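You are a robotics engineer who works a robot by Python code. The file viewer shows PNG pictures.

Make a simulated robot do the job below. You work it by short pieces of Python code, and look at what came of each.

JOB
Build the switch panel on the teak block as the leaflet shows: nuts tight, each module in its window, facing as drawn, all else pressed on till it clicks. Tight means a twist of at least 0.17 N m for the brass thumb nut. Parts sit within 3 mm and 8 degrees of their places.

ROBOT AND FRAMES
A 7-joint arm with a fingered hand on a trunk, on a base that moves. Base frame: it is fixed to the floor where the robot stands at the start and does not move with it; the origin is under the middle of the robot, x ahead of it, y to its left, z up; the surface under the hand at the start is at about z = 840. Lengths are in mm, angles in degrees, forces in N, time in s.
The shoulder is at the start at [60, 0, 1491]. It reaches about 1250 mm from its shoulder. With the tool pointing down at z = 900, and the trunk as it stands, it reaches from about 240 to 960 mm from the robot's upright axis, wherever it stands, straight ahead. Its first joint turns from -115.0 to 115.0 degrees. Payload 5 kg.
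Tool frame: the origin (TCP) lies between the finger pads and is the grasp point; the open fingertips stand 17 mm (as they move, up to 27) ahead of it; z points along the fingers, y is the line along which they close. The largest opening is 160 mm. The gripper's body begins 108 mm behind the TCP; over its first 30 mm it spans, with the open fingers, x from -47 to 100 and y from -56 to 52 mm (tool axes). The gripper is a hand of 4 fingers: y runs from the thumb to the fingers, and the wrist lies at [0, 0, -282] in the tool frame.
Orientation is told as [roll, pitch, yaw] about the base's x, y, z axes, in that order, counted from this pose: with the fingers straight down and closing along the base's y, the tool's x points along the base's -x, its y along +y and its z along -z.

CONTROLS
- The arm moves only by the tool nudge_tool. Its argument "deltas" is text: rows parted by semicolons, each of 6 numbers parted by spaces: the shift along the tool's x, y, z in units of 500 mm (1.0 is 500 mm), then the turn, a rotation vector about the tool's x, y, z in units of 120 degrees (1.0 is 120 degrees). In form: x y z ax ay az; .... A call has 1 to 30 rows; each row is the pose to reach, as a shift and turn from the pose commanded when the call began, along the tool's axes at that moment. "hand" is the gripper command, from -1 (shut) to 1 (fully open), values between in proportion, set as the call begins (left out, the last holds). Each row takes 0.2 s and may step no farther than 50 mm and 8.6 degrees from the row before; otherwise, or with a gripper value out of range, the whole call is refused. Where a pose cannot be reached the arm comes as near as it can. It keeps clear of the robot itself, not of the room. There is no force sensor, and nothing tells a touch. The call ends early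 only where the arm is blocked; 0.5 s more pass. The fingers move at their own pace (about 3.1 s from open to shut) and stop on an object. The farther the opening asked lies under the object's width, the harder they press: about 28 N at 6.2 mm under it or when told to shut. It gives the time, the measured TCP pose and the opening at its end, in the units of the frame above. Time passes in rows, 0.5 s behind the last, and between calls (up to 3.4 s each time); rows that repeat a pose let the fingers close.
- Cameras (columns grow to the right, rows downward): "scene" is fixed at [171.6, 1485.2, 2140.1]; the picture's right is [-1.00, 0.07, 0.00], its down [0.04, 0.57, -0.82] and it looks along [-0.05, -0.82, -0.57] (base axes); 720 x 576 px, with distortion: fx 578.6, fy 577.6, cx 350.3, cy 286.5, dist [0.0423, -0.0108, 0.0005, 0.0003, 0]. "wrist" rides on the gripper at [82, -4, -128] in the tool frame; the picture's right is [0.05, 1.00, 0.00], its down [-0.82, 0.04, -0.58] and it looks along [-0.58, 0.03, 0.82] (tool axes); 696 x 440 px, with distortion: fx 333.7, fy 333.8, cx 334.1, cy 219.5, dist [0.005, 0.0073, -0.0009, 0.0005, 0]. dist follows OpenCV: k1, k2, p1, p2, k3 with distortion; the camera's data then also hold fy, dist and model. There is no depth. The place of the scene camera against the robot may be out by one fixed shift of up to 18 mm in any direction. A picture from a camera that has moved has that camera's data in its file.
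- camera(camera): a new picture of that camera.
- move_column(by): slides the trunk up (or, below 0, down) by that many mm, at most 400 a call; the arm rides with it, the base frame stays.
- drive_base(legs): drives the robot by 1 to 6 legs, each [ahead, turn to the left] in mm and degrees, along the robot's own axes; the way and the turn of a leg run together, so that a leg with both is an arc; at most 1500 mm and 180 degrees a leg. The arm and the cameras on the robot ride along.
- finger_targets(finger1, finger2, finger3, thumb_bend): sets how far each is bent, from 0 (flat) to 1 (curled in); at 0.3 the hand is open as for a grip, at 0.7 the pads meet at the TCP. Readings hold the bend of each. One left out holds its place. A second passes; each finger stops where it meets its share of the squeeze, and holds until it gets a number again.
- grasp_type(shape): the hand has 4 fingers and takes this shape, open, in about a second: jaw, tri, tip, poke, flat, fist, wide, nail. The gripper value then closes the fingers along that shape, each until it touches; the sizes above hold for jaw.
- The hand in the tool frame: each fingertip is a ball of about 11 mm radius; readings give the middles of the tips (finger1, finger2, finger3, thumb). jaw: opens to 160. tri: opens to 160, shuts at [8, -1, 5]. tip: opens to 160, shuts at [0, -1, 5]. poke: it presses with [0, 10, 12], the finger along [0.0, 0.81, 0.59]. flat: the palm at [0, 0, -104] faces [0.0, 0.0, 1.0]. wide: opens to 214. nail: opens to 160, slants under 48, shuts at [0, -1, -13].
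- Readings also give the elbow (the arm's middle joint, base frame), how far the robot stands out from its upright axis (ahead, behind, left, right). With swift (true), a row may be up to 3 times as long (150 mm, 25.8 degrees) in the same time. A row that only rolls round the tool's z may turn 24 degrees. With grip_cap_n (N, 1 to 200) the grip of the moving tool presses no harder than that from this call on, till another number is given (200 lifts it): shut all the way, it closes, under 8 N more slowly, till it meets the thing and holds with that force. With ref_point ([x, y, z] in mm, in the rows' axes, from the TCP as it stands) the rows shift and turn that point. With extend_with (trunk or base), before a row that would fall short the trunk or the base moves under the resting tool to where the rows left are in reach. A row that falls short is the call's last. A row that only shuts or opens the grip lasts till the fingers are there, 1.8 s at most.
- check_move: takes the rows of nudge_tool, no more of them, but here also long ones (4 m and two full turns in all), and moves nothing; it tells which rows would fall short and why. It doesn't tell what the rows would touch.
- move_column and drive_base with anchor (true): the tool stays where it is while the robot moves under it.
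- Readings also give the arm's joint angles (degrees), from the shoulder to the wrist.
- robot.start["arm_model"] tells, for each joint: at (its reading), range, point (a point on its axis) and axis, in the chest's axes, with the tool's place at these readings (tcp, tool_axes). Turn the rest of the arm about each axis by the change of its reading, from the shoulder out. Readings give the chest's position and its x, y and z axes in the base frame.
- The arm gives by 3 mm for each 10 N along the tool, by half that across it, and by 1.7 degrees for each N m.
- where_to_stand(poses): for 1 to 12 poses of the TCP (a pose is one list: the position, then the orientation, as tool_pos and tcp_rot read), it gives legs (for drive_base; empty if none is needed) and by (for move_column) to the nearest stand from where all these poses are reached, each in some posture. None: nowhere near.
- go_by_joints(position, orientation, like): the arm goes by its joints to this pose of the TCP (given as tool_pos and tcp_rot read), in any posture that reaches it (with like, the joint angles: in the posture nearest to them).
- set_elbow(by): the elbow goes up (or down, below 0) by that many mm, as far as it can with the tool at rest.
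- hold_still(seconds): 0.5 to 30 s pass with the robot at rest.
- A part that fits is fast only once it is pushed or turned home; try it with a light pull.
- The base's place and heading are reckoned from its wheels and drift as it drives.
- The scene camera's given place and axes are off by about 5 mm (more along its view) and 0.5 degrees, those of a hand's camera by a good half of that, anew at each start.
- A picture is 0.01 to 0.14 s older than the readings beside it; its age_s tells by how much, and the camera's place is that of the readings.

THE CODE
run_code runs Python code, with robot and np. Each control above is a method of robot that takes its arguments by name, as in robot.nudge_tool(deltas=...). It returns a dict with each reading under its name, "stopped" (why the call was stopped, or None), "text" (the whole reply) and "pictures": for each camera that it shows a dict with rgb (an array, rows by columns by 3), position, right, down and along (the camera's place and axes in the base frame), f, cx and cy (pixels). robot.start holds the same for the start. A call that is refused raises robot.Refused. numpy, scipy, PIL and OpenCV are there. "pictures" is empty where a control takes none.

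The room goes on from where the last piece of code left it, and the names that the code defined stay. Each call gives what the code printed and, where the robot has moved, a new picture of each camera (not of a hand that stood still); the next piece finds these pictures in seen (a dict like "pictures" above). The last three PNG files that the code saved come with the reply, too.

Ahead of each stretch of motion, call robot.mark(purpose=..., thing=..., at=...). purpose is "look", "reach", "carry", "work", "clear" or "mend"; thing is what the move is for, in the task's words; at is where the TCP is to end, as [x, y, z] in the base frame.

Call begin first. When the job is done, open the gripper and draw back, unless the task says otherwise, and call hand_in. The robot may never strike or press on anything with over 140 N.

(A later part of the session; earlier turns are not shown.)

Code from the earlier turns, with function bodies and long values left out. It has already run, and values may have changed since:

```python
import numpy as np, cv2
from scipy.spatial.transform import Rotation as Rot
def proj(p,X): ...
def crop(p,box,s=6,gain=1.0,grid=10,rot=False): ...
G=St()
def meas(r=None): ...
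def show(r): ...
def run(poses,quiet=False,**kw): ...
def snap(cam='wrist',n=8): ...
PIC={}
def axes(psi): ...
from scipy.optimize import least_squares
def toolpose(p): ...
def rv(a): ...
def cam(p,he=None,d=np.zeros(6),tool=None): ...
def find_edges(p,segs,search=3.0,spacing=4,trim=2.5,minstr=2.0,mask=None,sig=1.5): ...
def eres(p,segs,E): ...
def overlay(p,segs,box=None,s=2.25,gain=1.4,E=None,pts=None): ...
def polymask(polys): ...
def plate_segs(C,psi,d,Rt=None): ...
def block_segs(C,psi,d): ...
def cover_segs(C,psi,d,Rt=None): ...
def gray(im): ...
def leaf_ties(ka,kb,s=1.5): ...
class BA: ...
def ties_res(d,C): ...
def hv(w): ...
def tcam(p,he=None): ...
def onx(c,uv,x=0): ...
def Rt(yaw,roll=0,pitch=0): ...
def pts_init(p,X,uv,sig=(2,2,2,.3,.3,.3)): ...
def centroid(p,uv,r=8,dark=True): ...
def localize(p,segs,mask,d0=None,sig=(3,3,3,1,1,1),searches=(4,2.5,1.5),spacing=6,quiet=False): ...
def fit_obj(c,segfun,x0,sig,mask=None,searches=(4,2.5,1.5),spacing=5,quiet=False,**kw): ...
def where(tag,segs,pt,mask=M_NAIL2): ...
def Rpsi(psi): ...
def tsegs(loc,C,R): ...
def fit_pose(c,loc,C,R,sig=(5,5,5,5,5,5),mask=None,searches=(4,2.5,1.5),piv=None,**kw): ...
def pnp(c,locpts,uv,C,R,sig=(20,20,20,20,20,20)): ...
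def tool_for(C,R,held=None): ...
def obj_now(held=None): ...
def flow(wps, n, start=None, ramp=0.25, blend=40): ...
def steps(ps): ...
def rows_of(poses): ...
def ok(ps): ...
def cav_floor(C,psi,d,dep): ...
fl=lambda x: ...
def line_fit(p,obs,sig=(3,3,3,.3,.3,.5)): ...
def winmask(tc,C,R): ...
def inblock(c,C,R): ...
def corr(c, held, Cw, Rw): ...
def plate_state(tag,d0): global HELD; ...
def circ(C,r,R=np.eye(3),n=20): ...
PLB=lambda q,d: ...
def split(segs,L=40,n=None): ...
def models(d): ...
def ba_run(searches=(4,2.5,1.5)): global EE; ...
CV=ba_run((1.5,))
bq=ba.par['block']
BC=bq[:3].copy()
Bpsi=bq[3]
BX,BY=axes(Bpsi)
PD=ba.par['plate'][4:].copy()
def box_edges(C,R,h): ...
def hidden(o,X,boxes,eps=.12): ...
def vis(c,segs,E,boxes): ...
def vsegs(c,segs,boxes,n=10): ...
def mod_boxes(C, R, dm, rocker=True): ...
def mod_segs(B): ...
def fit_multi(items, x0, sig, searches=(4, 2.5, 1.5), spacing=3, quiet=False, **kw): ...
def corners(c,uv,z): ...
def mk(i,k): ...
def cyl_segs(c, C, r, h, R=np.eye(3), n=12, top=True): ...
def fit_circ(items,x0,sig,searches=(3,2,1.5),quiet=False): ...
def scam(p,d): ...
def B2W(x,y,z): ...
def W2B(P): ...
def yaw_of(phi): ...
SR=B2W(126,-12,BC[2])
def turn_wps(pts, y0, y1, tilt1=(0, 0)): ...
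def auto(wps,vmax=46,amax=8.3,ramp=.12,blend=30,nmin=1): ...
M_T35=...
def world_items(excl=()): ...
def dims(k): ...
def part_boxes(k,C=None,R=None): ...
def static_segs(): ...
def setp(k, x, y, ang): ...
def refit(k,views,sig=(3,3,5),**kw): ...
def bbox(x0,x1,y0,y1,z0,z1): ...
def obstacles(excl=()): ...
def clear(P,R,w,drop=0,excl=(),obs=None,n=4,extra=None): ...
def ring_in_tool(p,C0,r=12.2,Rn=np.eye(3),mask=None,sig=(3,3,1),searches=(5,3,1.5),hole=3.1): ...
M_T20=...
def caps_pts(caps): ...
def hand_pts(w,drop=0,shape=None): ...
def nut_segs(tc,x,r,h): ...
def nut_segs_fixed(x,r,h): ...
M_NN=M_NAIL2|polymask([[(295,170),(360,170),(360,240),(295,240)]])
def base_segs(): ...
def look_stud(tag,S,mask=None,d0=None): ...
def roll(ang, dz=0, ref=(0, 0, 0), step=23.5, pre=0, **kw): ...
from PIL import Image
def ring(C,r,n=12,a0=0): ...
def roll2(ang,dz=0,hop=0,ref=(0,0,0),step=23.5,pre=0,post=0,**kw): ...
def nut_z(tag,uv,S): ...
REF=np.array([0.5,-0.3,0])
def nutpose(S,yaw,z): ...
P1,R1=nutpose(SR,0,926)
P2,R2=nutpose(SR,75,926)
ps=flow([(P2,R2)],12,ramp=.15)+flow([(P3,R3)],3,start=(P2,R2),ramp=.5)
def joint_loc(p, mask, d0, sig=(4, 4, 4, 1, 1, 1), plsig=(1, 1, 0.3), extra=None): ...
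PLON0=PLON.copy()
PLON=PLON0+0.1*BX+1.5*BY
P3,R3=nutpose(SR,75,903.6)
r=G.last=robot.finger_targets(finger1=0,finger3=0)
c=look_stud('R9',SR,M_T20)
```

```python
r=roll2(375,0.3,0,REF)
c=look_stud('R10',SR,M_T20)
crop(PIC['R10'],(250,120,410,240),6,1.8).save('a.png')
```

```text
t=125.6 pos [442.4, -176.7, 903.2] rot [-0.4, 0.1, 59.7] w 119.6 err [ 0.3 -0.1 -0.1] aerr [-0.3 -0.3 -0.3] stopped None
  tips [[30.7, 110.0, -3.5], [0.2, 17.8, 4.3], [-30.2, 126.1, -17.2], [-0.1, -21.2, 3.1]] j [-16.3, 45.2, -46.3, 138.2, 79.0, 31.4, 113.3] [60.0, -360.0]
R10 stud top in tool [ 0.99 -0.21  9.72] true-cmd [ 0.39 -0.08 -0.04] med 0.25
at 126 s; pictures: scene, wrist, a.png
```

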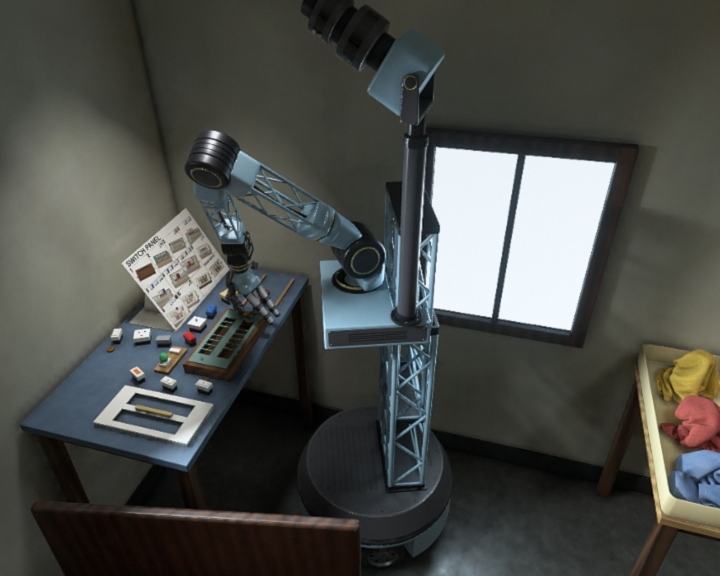

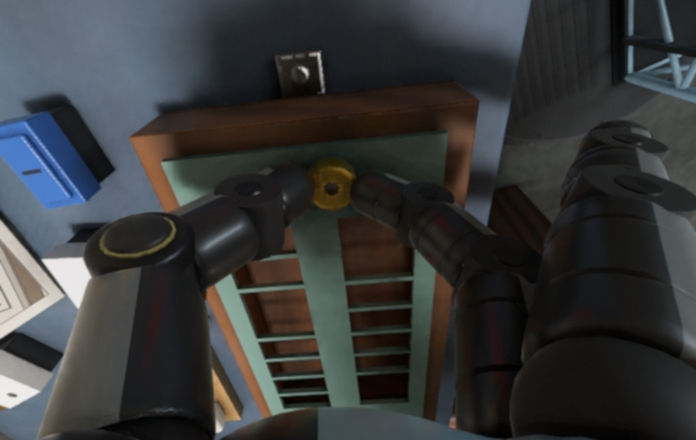

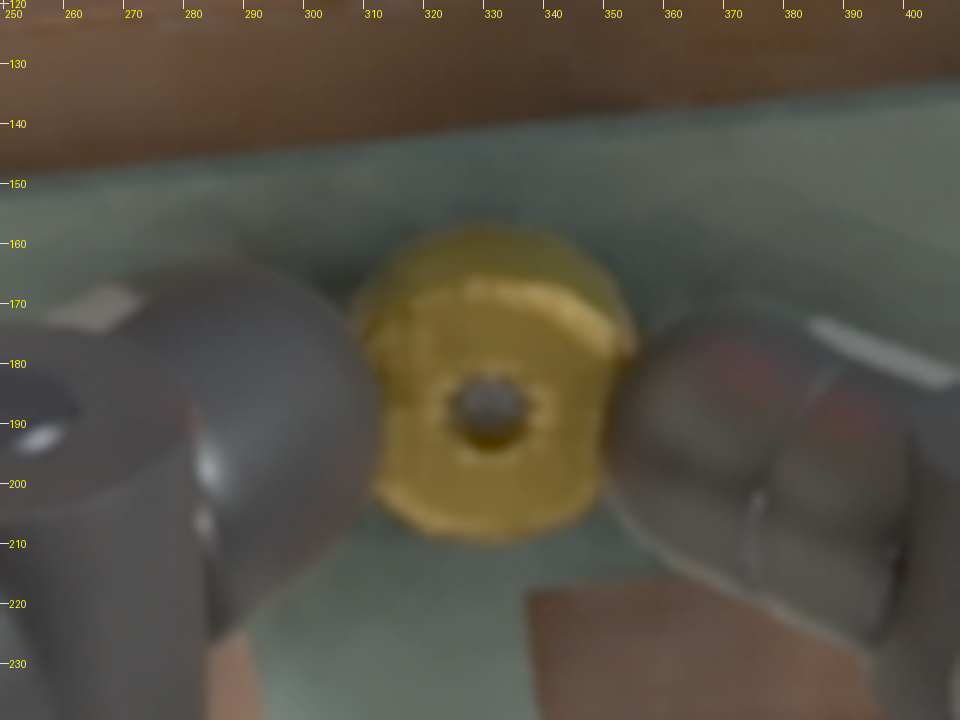

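```python
for tag,uv,m in(('R4',(328.3,215.5),M_NN),('R5',(327.7,216.3),M_NN),('R6',(326.8,218.5),M_NN),('R7',(323.6,266.0),M_NN),('R8',(327.7,189.7),M_T35),('R9',(330.6,191.0),M_T20),('R10',(331.1,187.9),M_T20)):
    CV[tag]=joint_loc(PIC[tag],m,CV[tag]['d'] if 'd' in CV[tag] else CV[tag]['x'][:6],plsig=(1.5,1.5,.3)); nut_z(tag,uv,SR)
def nutsegs(S,zt,h=10,r=12.2,a0=0):
    C=np.array([S[0],S[1],zt]); return ring(C,r,12,a0)+ring(C-[0,0,h],r,12,a0)+ring(C,3.4,16)
ims=[]
for tag,zt in(('R6',896),('R7',895.5),('R8',895.5),('R10',894.3)):
    u,v=proj(CV[tag],[SR[0],SR[1],892]); ims.append(overlay(CV[tag],nutsegs(SR,zt)+ring(SR+[0,0,13],3,16),(u-35,v-35,u+35,v+35),8,1.8))
W=Image.new('RGB',(1120,1120))
for i,I in enumerate(ims): W.paste(I,((i%2)*560,(i//2)*560))
W.save('a.png')
```

```text
x [ 0.86  0.36 -0.55  0.02  0.11 -0.07 -1.07 -0.82 -0.17] n 708 med 0.23 sd [0.04 0.04 0.07 0.02 0.03 0.02 0.04 0.06 0.03]
R4 hole at [ 442.17 -177.63  897.81] lateral 0.02
x [ 0.99  0.27 -0.91 -0.07  0.04 -0.07 -1.16 -1.14 -0.15] n 709 med 0.19 sd [0.05 0.03 0.04 0.02 0.03 0.02 0.03 0.06 0.03]
R5 hole at [ 442.26 -177.65  896.99] lateral -0.08
x [-0.45  0.63 -1.53 -0.06  0.03  0.04 -1.08 -1.23 -0.06] n 693 med 0.25 sd [0.05 0.03 0.04 0.02 0.03 0.02 0.03 0.06 0.03]
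R6 hole at [ 442.42 -177.68  897.  ] lateral -0.24
x [ 1.26  0.07 -0.14  0.05  0.39  0.22  0.32 -0.13 -0.09] n 529 med 0.27 sd [0.03 0.06 0.11 0.05 0.05 0.02 0.05 0.05 0.03]
R7 hole at [ 442.39 -177.    896.16] lateral 0.67
x [-0.07 -0.1  -1.24 -0.08  0.05 -0.03  0.    0.14  0.06] n 726 med 0.21 sd [0.06 0.03 0.05 0.02 0.04 0.02 0.03 0.05 0.03]
R8 hole at [ 442.37 -177.69  896.64] lateral -0.19
x [-0.2   0.34 -0.74 -0.03  0.01  0.13 -0.02  0.22  0.05] n 664 med 0.22 sd [0.06 0.03 0.05 0.02 0.04 0.02 0.03 0.06 0.03]
R9 hole at [ 442.4  -177.69  896.55] lateral -0.22
x [ 0.14  0.01 -0.56  0.    0.07  0.08 -0.16  0.43 -0.06] n 743 med 0.20 sd [0.05 0.03 0.06 0.02 0.03 0.02 0.03 0.05 0.02]
R10 hole at [ 442.11 -177.6   895.51] lateral 0.08
at 126 s; pictures: a.png
```

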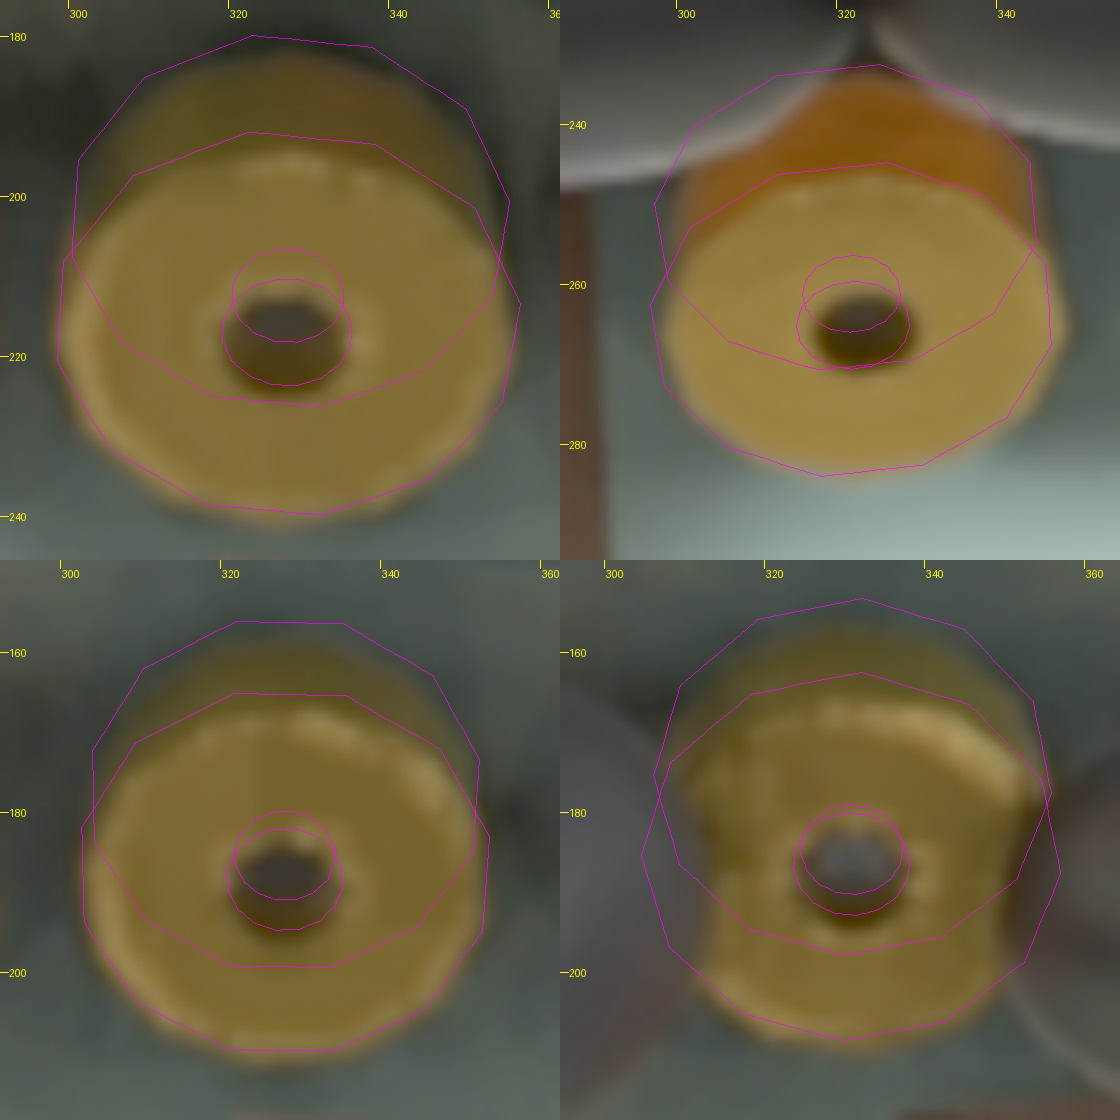

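```python
def look2(tag,mask,S=None,box=(270,140,390,240)):
    p=PIC[tag]=snap('wrist',16); d0=np.r_[p['cmd'][0]-toolpose(p)[0]+G.off,0,0,0]
    c=CV[tag]=joint_loc(p,mask,d0,plsig=(1,1,.2)); P,R=c['T']
    print(tag,'true',P,'true-cmd',P-G.P,'aerr',Rot.from_matrix(R@G.R.T).as_rotvec(degrees=True),'' if S is None else R.T@(S+[0,0,14]-P))
    return c
r=roll2(-400,0.4,1.5,REF,pre=2,hand=hv(33))
c=look2('R11',M_T35,SR)
r=roll2(400,0.2,0,REF,pre=3,hand=-1,grip_cap_n=8)
c=look2('R12',M_T20,SR)
W=Image.new('RGB',(1440,700))
for i,k in enumerate(('R11','R12')): W.paste(crop(PIC[k],(285,145,375,232),8,1.8),(i*720,0))
W.save('a.png')
```

```text
t=131.2 pos [441.9, -178.7, 903.3] rot [0.1, 0.3, 100.1] w 31.0 err [ 0.2 -2.   0.4] aerr [-0.3  0.   0.1] stopped None
  tips [[29.9, 123.9, -15.0], [0.3, 27.0, 6.1], [-30.1, 124.5, -15.5], [0.2, -28.5, 4.4]] j [43.5, 35.4, 20.6, 138.0, -55.9, 14.5, -161.6] [360.0, -30.0]
x [-0.76 -0.83  0.57 -0.01  0.13 -0.13 -0.12  0.19 -0.1 ] n 624 med 0.17 sd [0.07 0.03 0.05 0.02 0.06 0.03 0.04 0.06 0.03]
R11 true [ 442.3  -177.11  903.79] true-cmd [ 0.6  -0.41  0.89] aerr [-0.24  0.16 -0.04] [ 0.46  0.17 10.25]
t=136.8 pos [441.8, -177.9, 903.6] rot [-0.1, -0.2, 59.8] w 18.0 err [-0.3 -1.3  0.9] aerr [ 0.1 -0.2 -0.2] stopped None
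  tips [[29.6, 101.1, 3.6], [-0.2, 17.6, 6.6], [-29.9, 94.8, 5.3], [-0.1, -21.8, 3.8]] j [-15.4, 44.7, -45.4, 138.1, 78.3, 30.9, 113.5] [60.0, -360.0]
x [-0.27 -0.07  0.83  0.06  0.1   0.05 -0.16  0.42 -0.04] n 741 med 0.19 sd [0.05 0.03 0.05 0.02 0.03 0.02 0.03 0.05 0.02]
R12 true [ 442.71 -176.89  903.38] true-cmd [ 0.63 -0.34  0.68] aerr [ 0.04 -0.1  -0.26] [0.92 0.09 9.83]
at 137 s; pictures: scene, wrist, a.png
```

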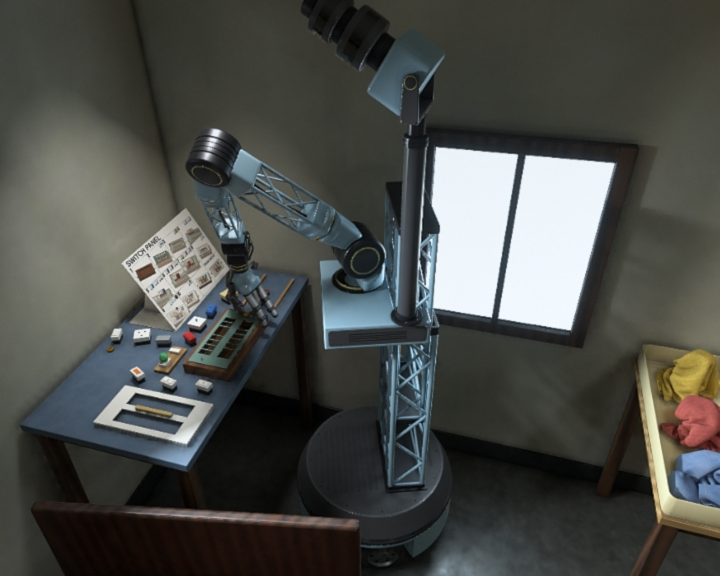

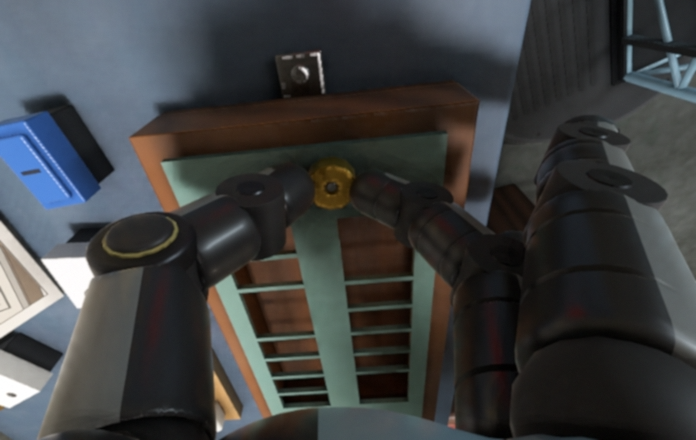

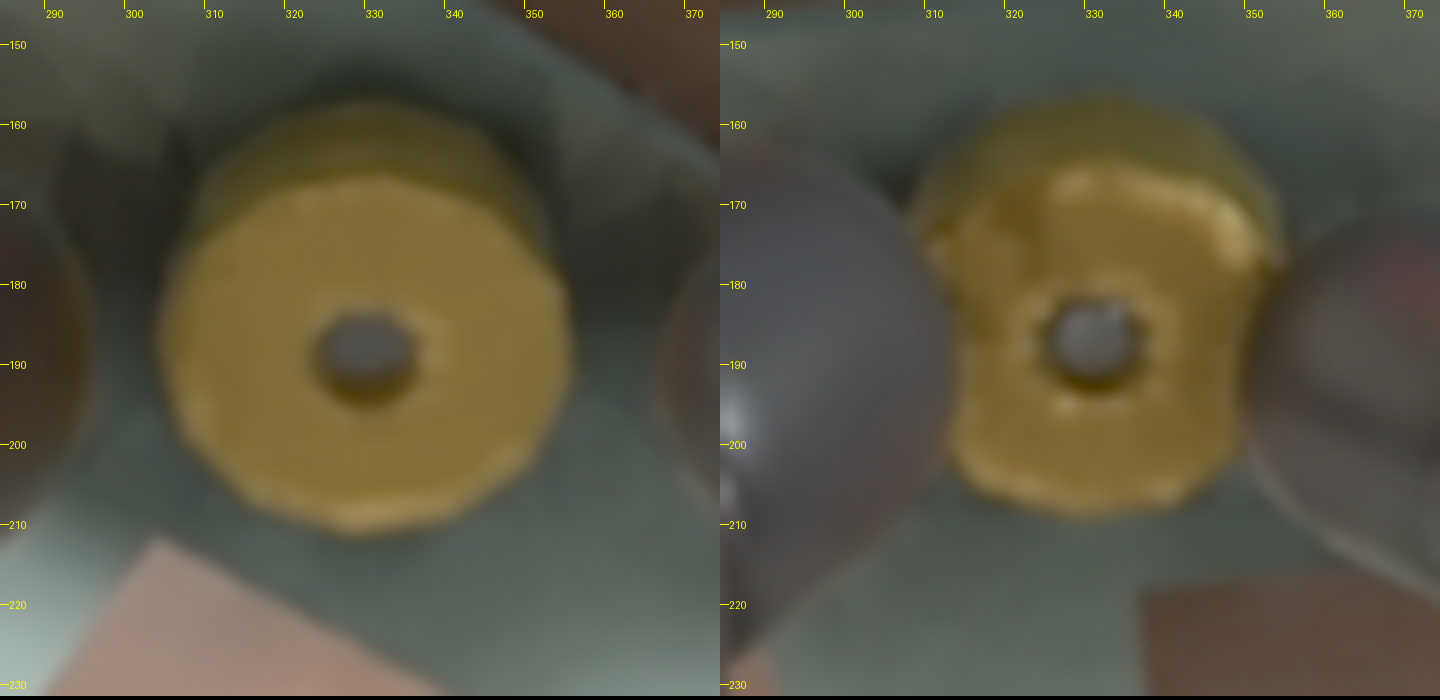

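```python
nut_z('R11',(330.2,189.2),SR); nut_z('R12',(331.0,187.5),SR)
print(G.last['bend'])
W=Image.new('RGB',(1440,700))
for i,k in enumerate(('R10','R12')): W.paste(crop(PIC[k],(301,155,361,213),12,1.8),(i*720,0))
W.save('a.png')
# nut on the table, for its height
for k in ('N15','N16','N17','N18','R1'): print(k,PIC[k]['cmd'][0])
```

```text
R11 hole at [ 442.61 -177.54  895.97] lateral -0.44
R12 hole at [ 442.18 -177.64  894.76] lateral 0.0
[0.19, 0.66, 0.27, 0.66]
N15 [729.07  83.48 890.  ]
N16 [729.32  83.85 837.3 ]
N17 [729.32  83.85 837.3 ]
N18 [729.32  83.85 853.3 ]
R1 [ 442.18 -177.64  903.  ]
at 137 s; pictures: a.png
```

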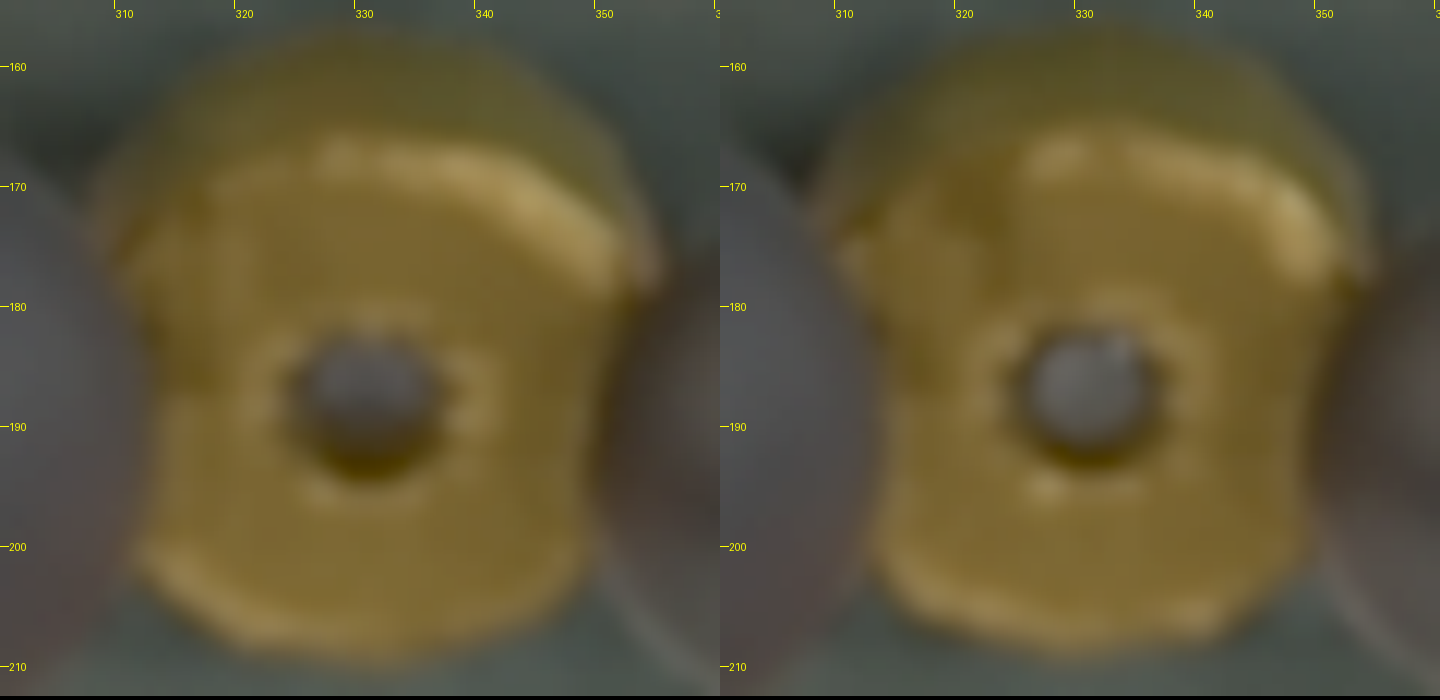

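```python
r=roll2(-400,-0.3,2,REF,pre=2,hand=hv(33))
c=look2('R13',M_T35,SR)
r=roll2(400,0,0,REF,pre=3,hand=-1,grip_cap_n=8)
c=look2('R14',M_T20,SR)
W=Image.new('RGB',(1440,700))
for i,k in enumerate(('R13','R14')): W.paste(crop(PIC[k],(301,155,361,213),12,1.8),(i*720,0))
W.save('a.png')
```

```text
t=142.3 pos [441.1, -176.0, 902.7] rot [0.0, 0.2, 100.6] w 31.9 err [-0.6  0.7 -0.3] aerr [-0.2 -0.   0.6] stopped None
  tips [[29.9, 121.2, -12.3], [-0.6, 27.5, 7.5], [-29.5, 123.3, -13.3], [0.7, -28.2, 4.0]] j [43.3, 35.3, 20.4, 138.2, -56.2, 14.4, -161.5] [360.0, -30.0]
x [ 0.44 -0.5  -1.31 -0.15 -0.14 -0.45 -0.09  1.81 -0.49] n 600 med 0.23 sd [0.07 0.03 0.06 0.03 0.06 0.03 0.04 0.07 0.03]
R13 true [ 441.65 -176.7   903.45] true-cmd [-0.05  0.    0.45] aerr [-0.32  0.05  0.08] [ 0.97 -0.38  9.9 ]
t=148.0 pos [441.9, -179.1, 903.4] rot [-0.2, 0.0, 59.4] w 16.2 err [-0.2 -2.5  0.4] aerr [-0.1 -0.2 -0.6] stopped None
  tips [[30.0, 108.2, -2.1], [0.2, 15.8, 4.9], [-29.6, 107.9, -2.2], [-0.6, -20.1, 3.9]] j [-15.8, 44.9, -46.1, 138.2, 78.3, 31.3, 113.8] [60.0, -360.0]
x [ 0.03  0.16 -0.99 -0.03  0.04  0.03 -0.09  0.4  -0.03] n 737 med 0.20 sd [0.05 0.03 0.06 0.02 0.03 0.02 0.03 0.05 0.02]
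R14 true [ 441.56 -178.36  905.06] true-cmd [-0.52 -1.8   2.06] aerr [-0.04 -0.12 -0.62] [-0.93 -0.15 11.51]
at 148 s; pictures: scene, wrist, a.png
```

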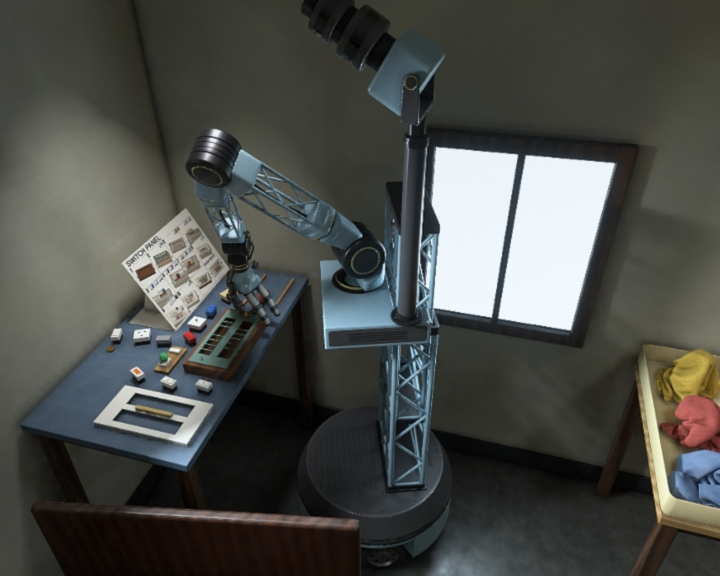

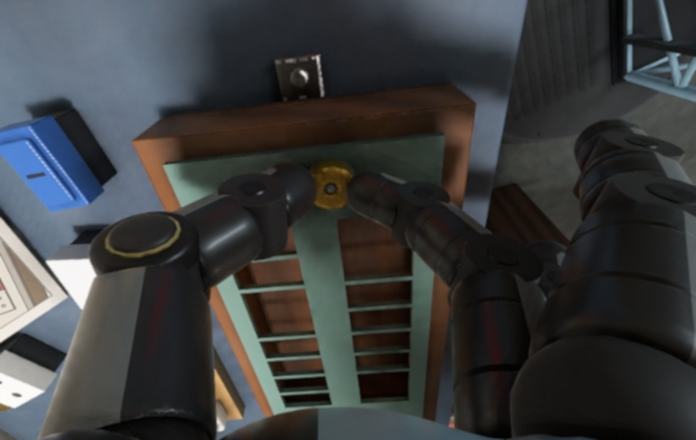

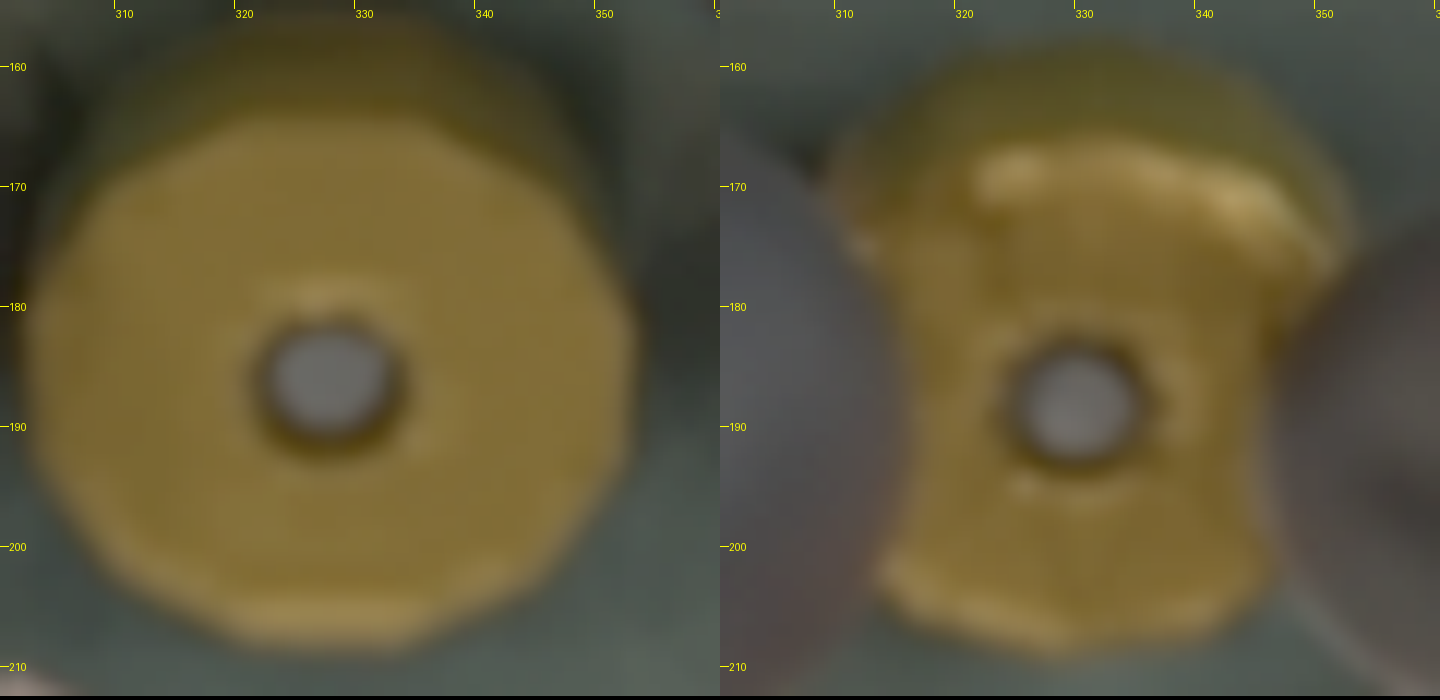

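```python
nut_z('R13',(327.8,186.6),SR); nut_z('R14',(330.3,188.2),SR)
W=Image.new('RGB',(1440,1440))
for i,k in enumerate(('N16','R6','R7','R11')):
    p=PIC[k]; cx,cy={'N16':(330,212),'R6':(327,212),'R7':(324,258),'R11':(330,184)}[k]
    W.paste(crop(p,(cx-36,cy-36,cx+36,cy+36),10,2.0),((i%2)*720,(i//2)*720))
W.save('a.png')
s=snap('scene',16); PIC['S5']=s
crop(s,(205,295,255,335),18,1.6).save('b.png')
```

```text
R13 hole at [ 443.19 -177.43  894.17] lateral -1.03
R14 hole at [ 442.19 -177.64  893.87] lateral -0.01
at 148 s; pictures: a.png, b.png
```

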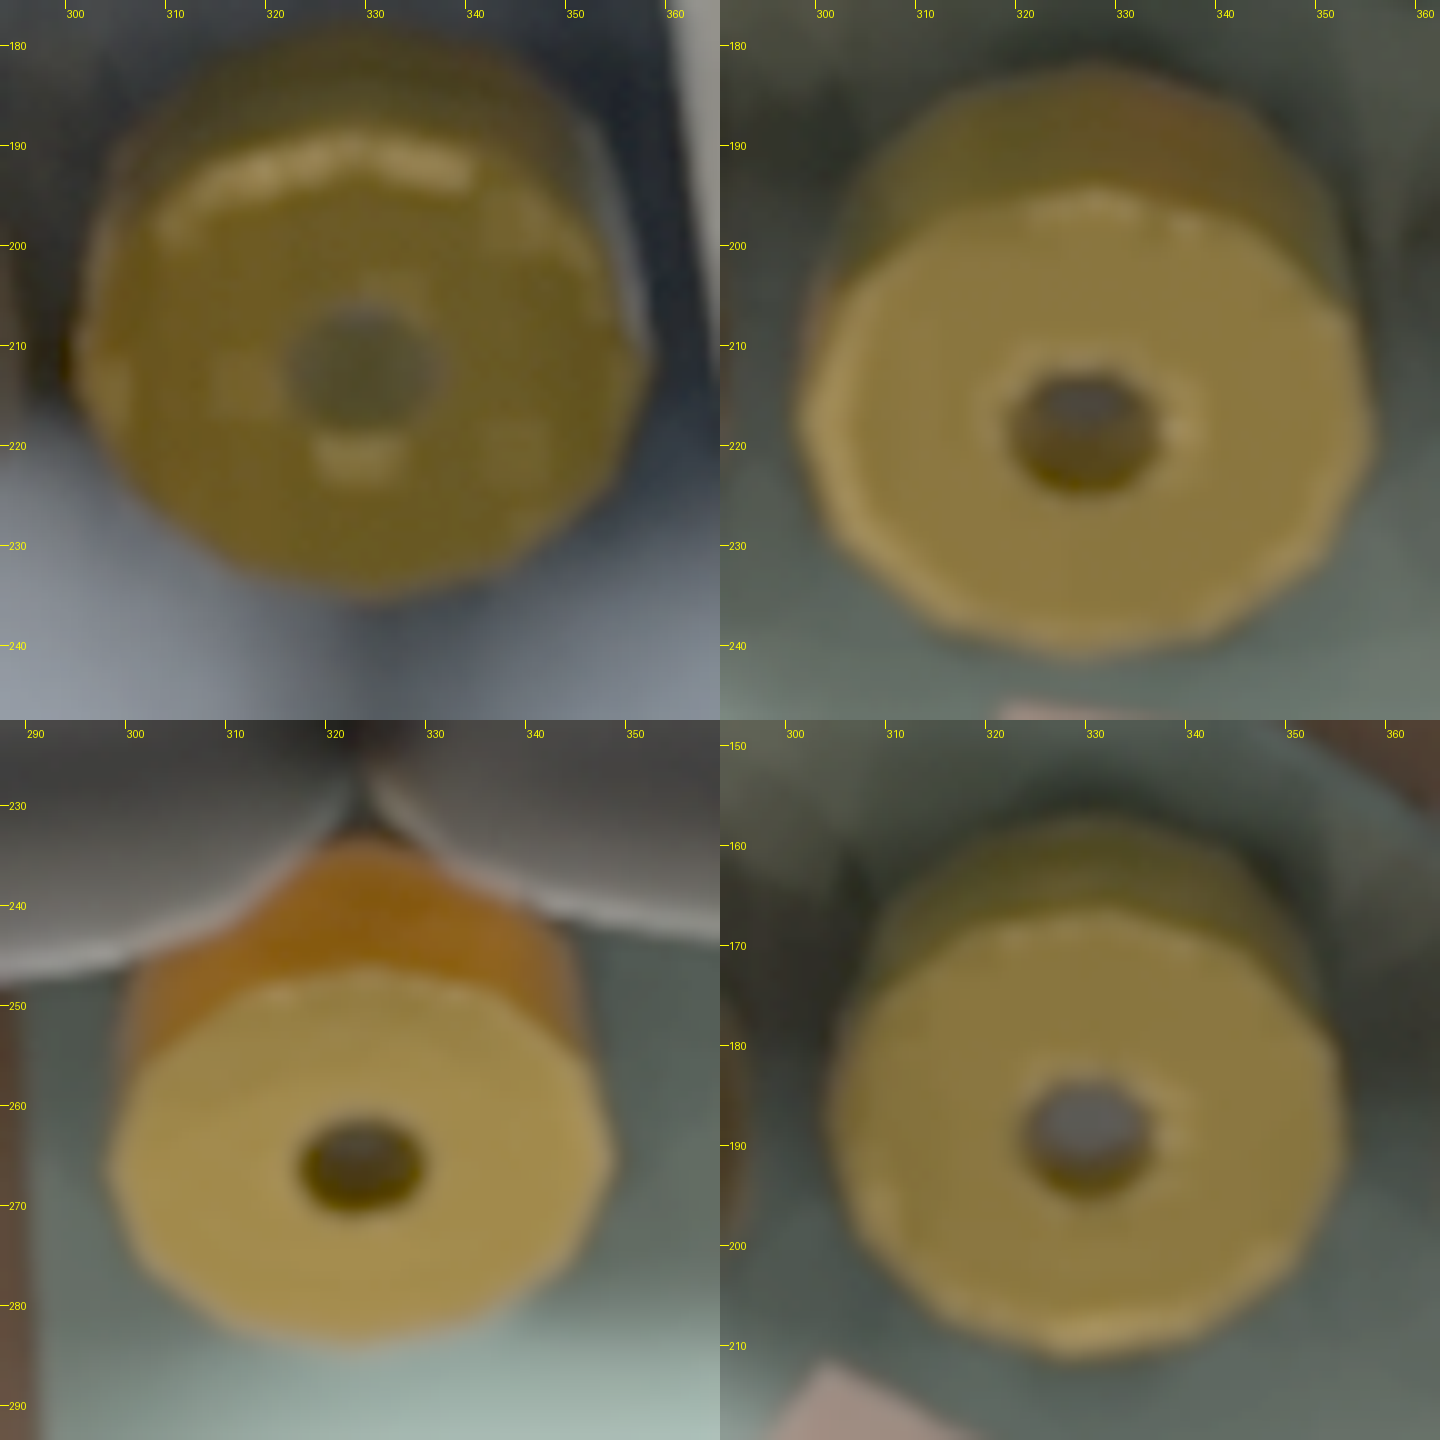

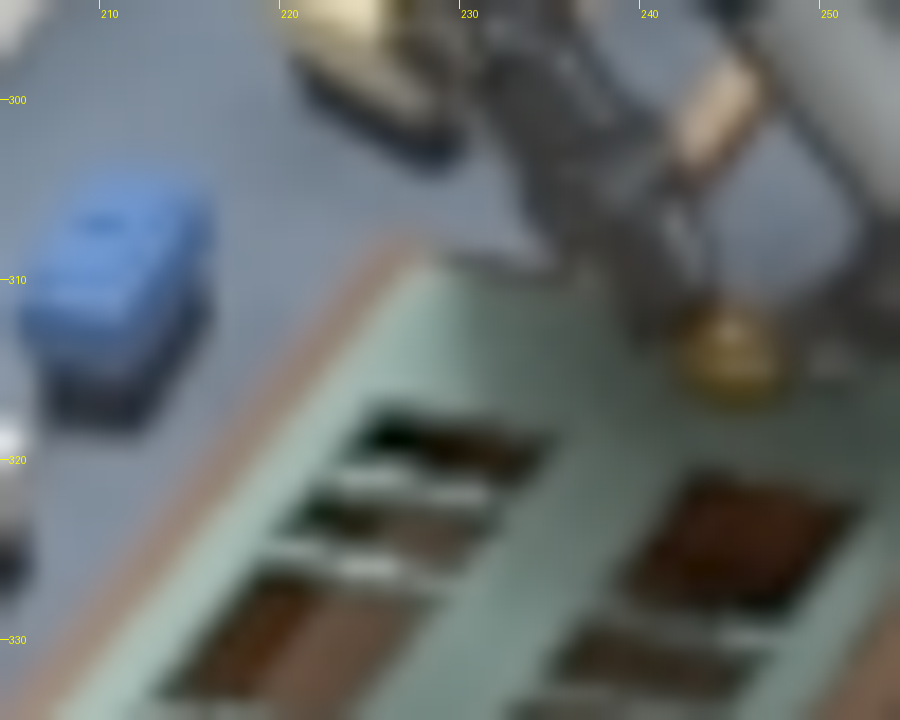

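```python
def stroke(ang,cap,press,ref,pre=4,step=23.5,hand=-1):
    n=int(np.ceil(abs(ang)/step+.6)); w=np.ones(n)
    if n>2: w[0]=w[-1]=.7
    f=np.r_[np.zeros(pre),np.cumsum(w)/w.sum()]; z=press*np.clip((np.arange(len(f))-1)/max(pre-2,1),0,1) if pre else press+0*f
    rows='; '.join('0 0 %.6f 0 0 %.6f'%(b/500,ang*a/120) for a,b in zip(f,z)); ref=np.array(ref,float)
    r=G.last=robot.nudge_tool(deltas=rows,ref_point=[float(v) for v in ref],hand=hand,grip_cap_n=cap)
    R2=G.R@rv([0,0,ang]); G.P=G.P+G.R@(ref+[0,0,press])-R2@ref; G.R=R2; G.yaw-=ang
    G.log.append((G.P.copy(),G.R.copy(),{k:v for k,v in r.items() if k!='pictures'}))
    if r['stopped']: print(r['text']); G.P,G.R=meas(r)
    show(r); print('  tips',r['fingertips'],r['bend']); return r
r=roll2(-400,0,2,REF,pre=2,hand=hv(33))
c=look2('R15',M_T35,SR)
r=stroke(400,14,3,REF)
c=look2('R16',M_T20,SR)
W=Image.new('RGB',(1440,700))
for i,k in enumerate(('R15','R16')): W.paste(crop(PIC[k],(301,155,361,213),12,1.8),(i*720,0))
W.save('a.png')
```

```text
t=153.4 pos [440.5, -178.4, 903.7] rot [0.0, 0.1, 100.3] w 32.4 err [-1.2 -1.7  0.7] aerr [-0.1 -0.   0.3] stopped None
  tips [[30.2, 125.2, -15.1], [-0.4, 26.2, 6.2], [-30.4, 124.9, -15.0], [-0.4, -28.4, 4.0]] j [43.3, 35.4, 20.4, 138.2, -55.7, 14.3, -161.8] [360.0, -30.0]
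x [-0.18  1.63 -0.15 -0.01 -0.   -0.   -0.1   0.12 -0.06] n 626 med 0.17 sd [0.07 0.03 0.05 0.02 0.06 0.02 0.04 0.06 0.03]
R15 true [ 441.56 -176.1   903.71] true-cmd [-0.14  0.6   0.71] aerr [-0.11  0.16  0.26] [ 1.61 -0.37 10.16]
clock: 157.8
tool_pos: [430.5, -198.3, 902.0]
tcp_rot: [0.2, -1.9, -122.4]
gripper_width: 8.4
shape: tip
bend: [0.2, 0.72, 0.21, 0.69]
fingertips: [[29.8, 103.4, 1.4], [0.1, 7.6, 1.8], [-30.4, 102.7, 1.2], [-0.3, -10.7, 2.1]]
joint angles: [13.6, 34.7, -14.3, 138.0, 37.2, 10.1, -29.7]
elbow: [367.9, -82.9, 1625.7]
joints allow a turn about the tool's z of: [240.0, -250.0]
trunk travel left (down, up): [-597.0, 393.0]
robot x, y, heading: [-3.6, -1.4, -0.1]
stands out: [553.0, 310.0, 350.0, 350.0]
chest position: [-2.1, -0.5, 1240.9]
chest axes: [[1.0, 0.0001, 0.0003], [-0.0001, 1.0, 0.0005], [-0.0003, -0.0005, 1.0]]
stopped in row 16: the arm was blocked; the commanded pose is now the measured one
t=157.8 pos [430.5, -198.3, 902.0] rot [0.2, -1.9, -122.4] w 8.4 err [0. 0. 0.] aerr [0. 0. 0.] stopped stopped in row 16: the arm was blocked; the commanded pose is now the measured one
  tips [[29.8, 103.4, 1.4], [0.1, 7.6, 1.8], [-30.4, 102.7, 1.2], [-0.3, -10.7, 2.1]] [0.2, 0.72, 0.21, 0.69]
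x [-0.95 -0.36 -1.65 -0.1   0.14  0.13  0.72  0.14  0.06] n 379 med 0.09 sd [0.06 0.09 0.06 0.06 0.06 0.05 0.07 0.1  0.05]
R16 true [ 429.36 -199.26  901.86] true-cmd [-1.14 -0.96 -0.14] aerr [-0.03 -0.05 -0.56] [25.38 -1.03  7.47]
at 158 s; pictures: scene, wrist, a.png
```

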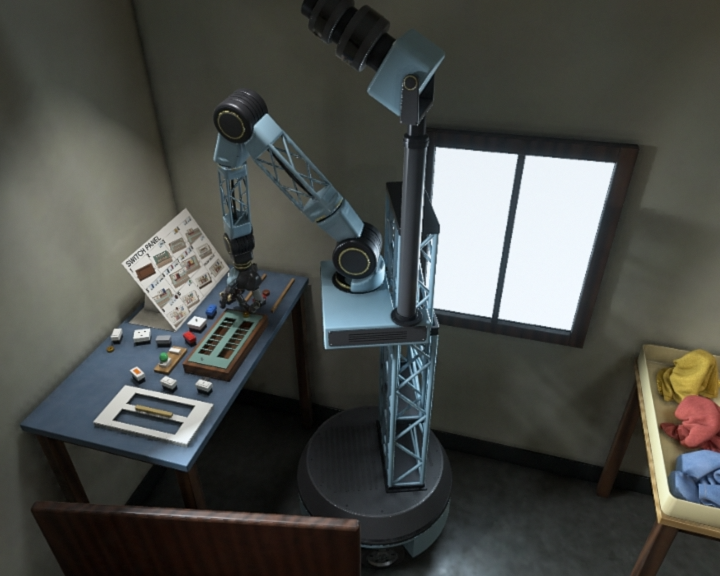

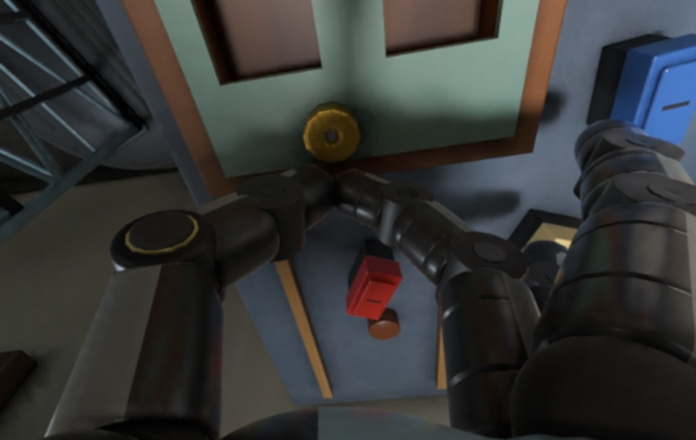

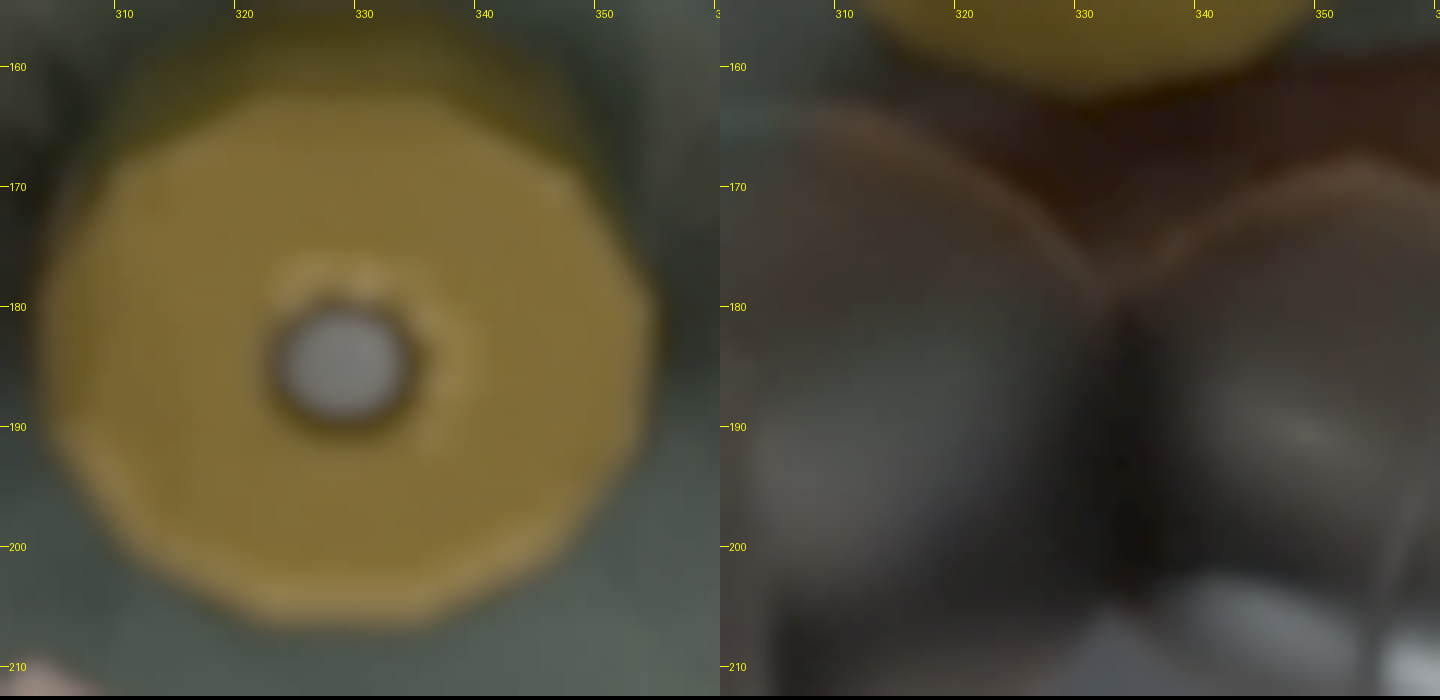

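```python
G.yaw=-122.4
c=CV['R16']; P,R=c['T']
for t in G.last['fingertips']: print(W2B(P+R@np.array(t)))
W=Image.new('RGB',(1440,720))
W.paste(crop(PIC['R16'],(296,96,368,168),10,2.0),(0,0))
W.paste(overlay(c,nutsegs(SR,893.2,10.5)+ring(SR+[0,0,14],3,16),(296,96,368,168),10,2.0),(720,0)); W.save('a.png')
overlay(c,c['S']+sum([mod_segs(part_boxes(k)) for k in('blue','yellow','red2')],[]),None,2,1.6,E=c['E']).save('b.png')
```

```text
[143.04  91.11 899.95]
[152.31  -8.76 900.1 ]
[201.76  77.99 902.14]
[148.93 -26.75 899.73]
at 158 s; pictures: a.png, b.png
```

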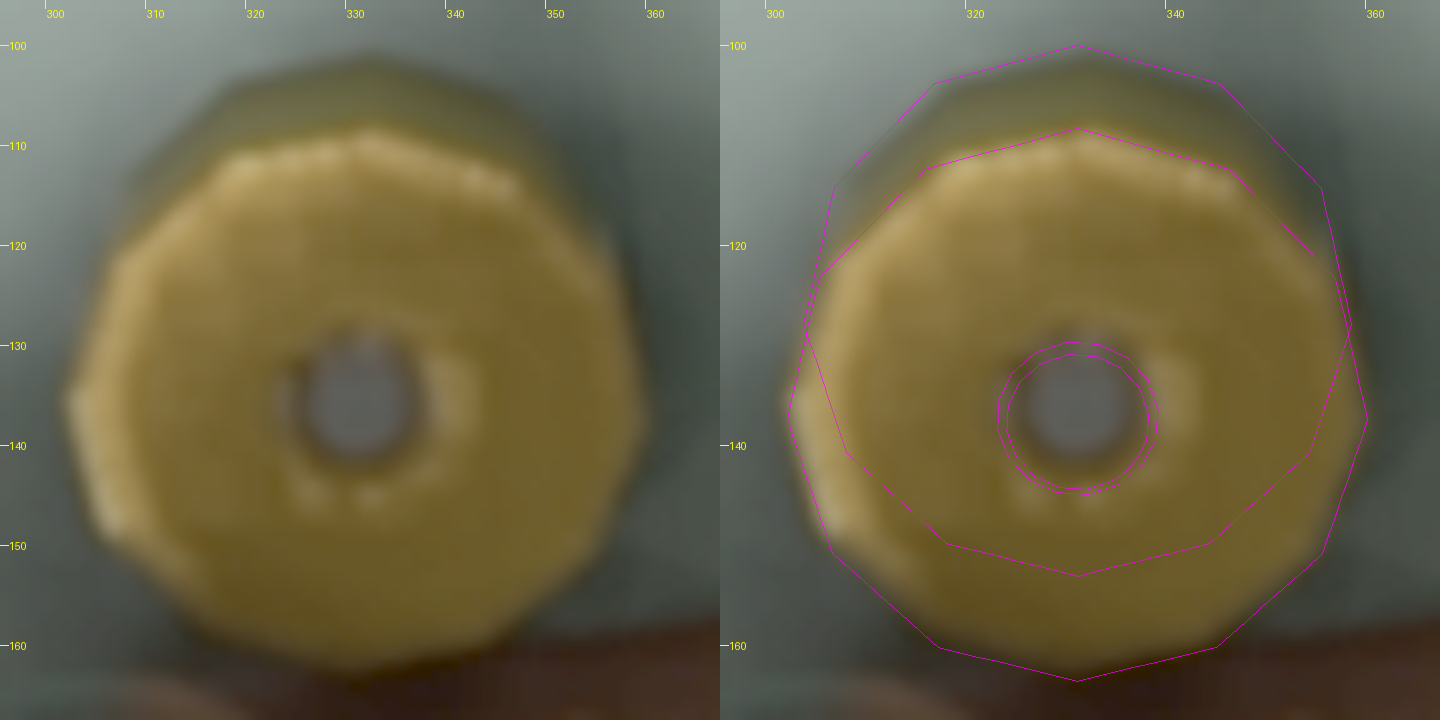

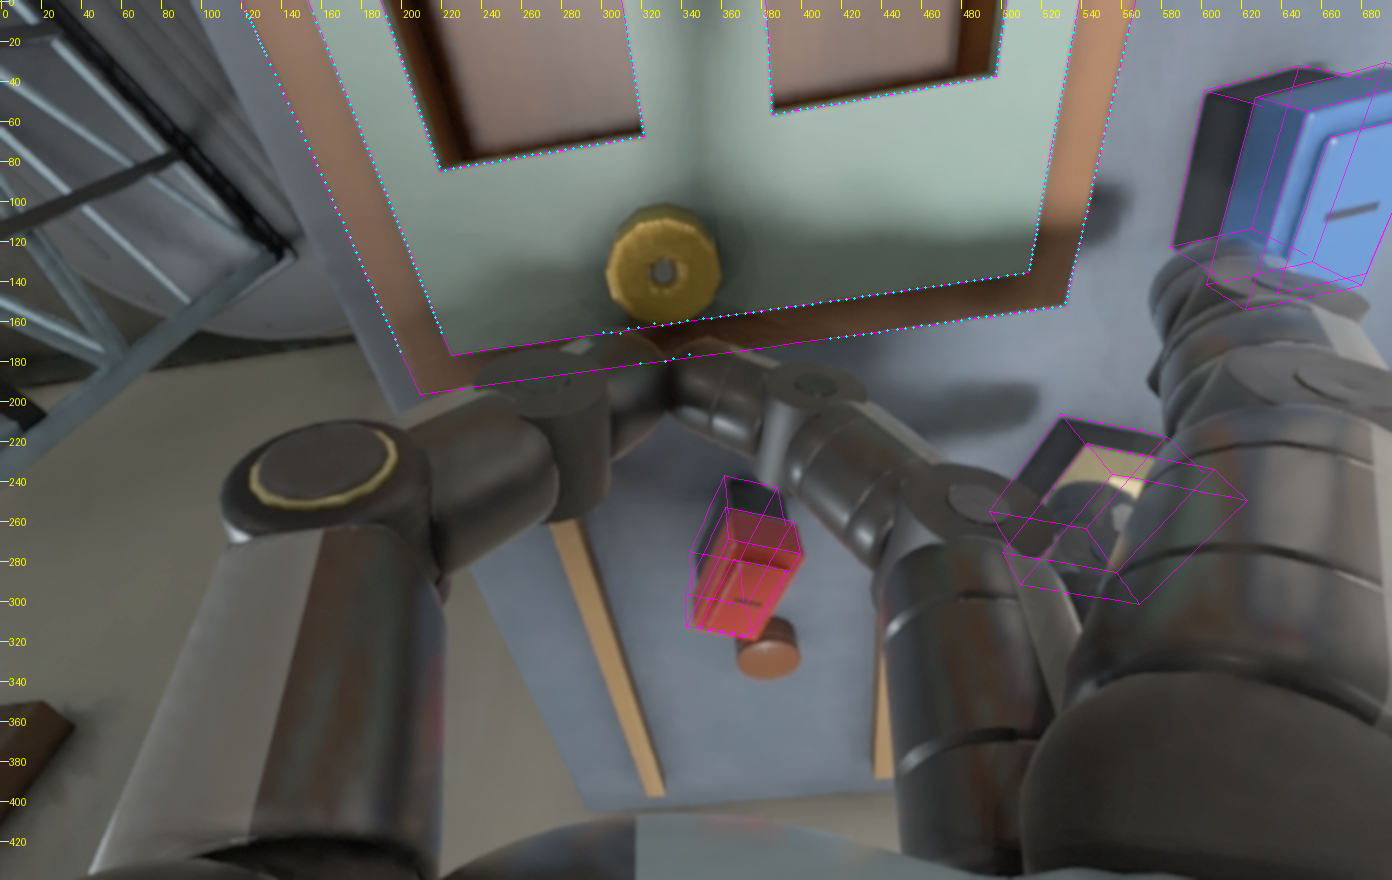

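```python
G.R=rv([0,0,-0.5])@G.R; G.yaw=-122.9; G.off=np.array([-0.5,-0.7,0.]); G.shape='tip'
P1,R1=nutpose(SR,yaw_of(118),917); P2,R2=nutpose(SR,yaw_of(118),906)
robot.mark(purpose='mend',thing='brass thumb nut',at=[float(v) for v in P2])
ps=auto([(G.P+[0,0,15],G.R),(P1,R1),(P2,R2)],vmax=14,blend=8); print(len(ps))
r=run(ps,hand=hv(35)); G.yaw=yaw_of(118); print(r['fingertips'])
c=look2('R17',M_T35,SR)
crop(PIC['R17'],(270,140,390,230),8,1.8).save('a.png')
```

```text
10
t=160.7 pos [442.8, -177.9, 904.1] rot [0.1, -0.1, -83.0] w 33.4 err [-0.2 -0.5 -1.9] aerr [-0.1 -0.1  0. ] stopped None
[[29.6, 124.0, -14.4], [-0.1, 28.1, 5.8], [-29.4, 123.4, -13.9], [0.0, -29.7, 3.8]]
x [-1.16 -0.99 -0.03  0.54 -0.29  0.11  0.98  0.29  0.05] n 481 med 0.16 sd [0.07 0.09 0.07 0.08 0.06 0.05 0.07 0.12 0.05]
R17 true [ 441.62 -178.83  903.53] true-cmd [-1.43 -1.43 -2.47] aerr [ 0.35 -0.5   0.05] [1.06 0.62 9.99]
at 161 s; pictures: scene, wrist, a.png
```

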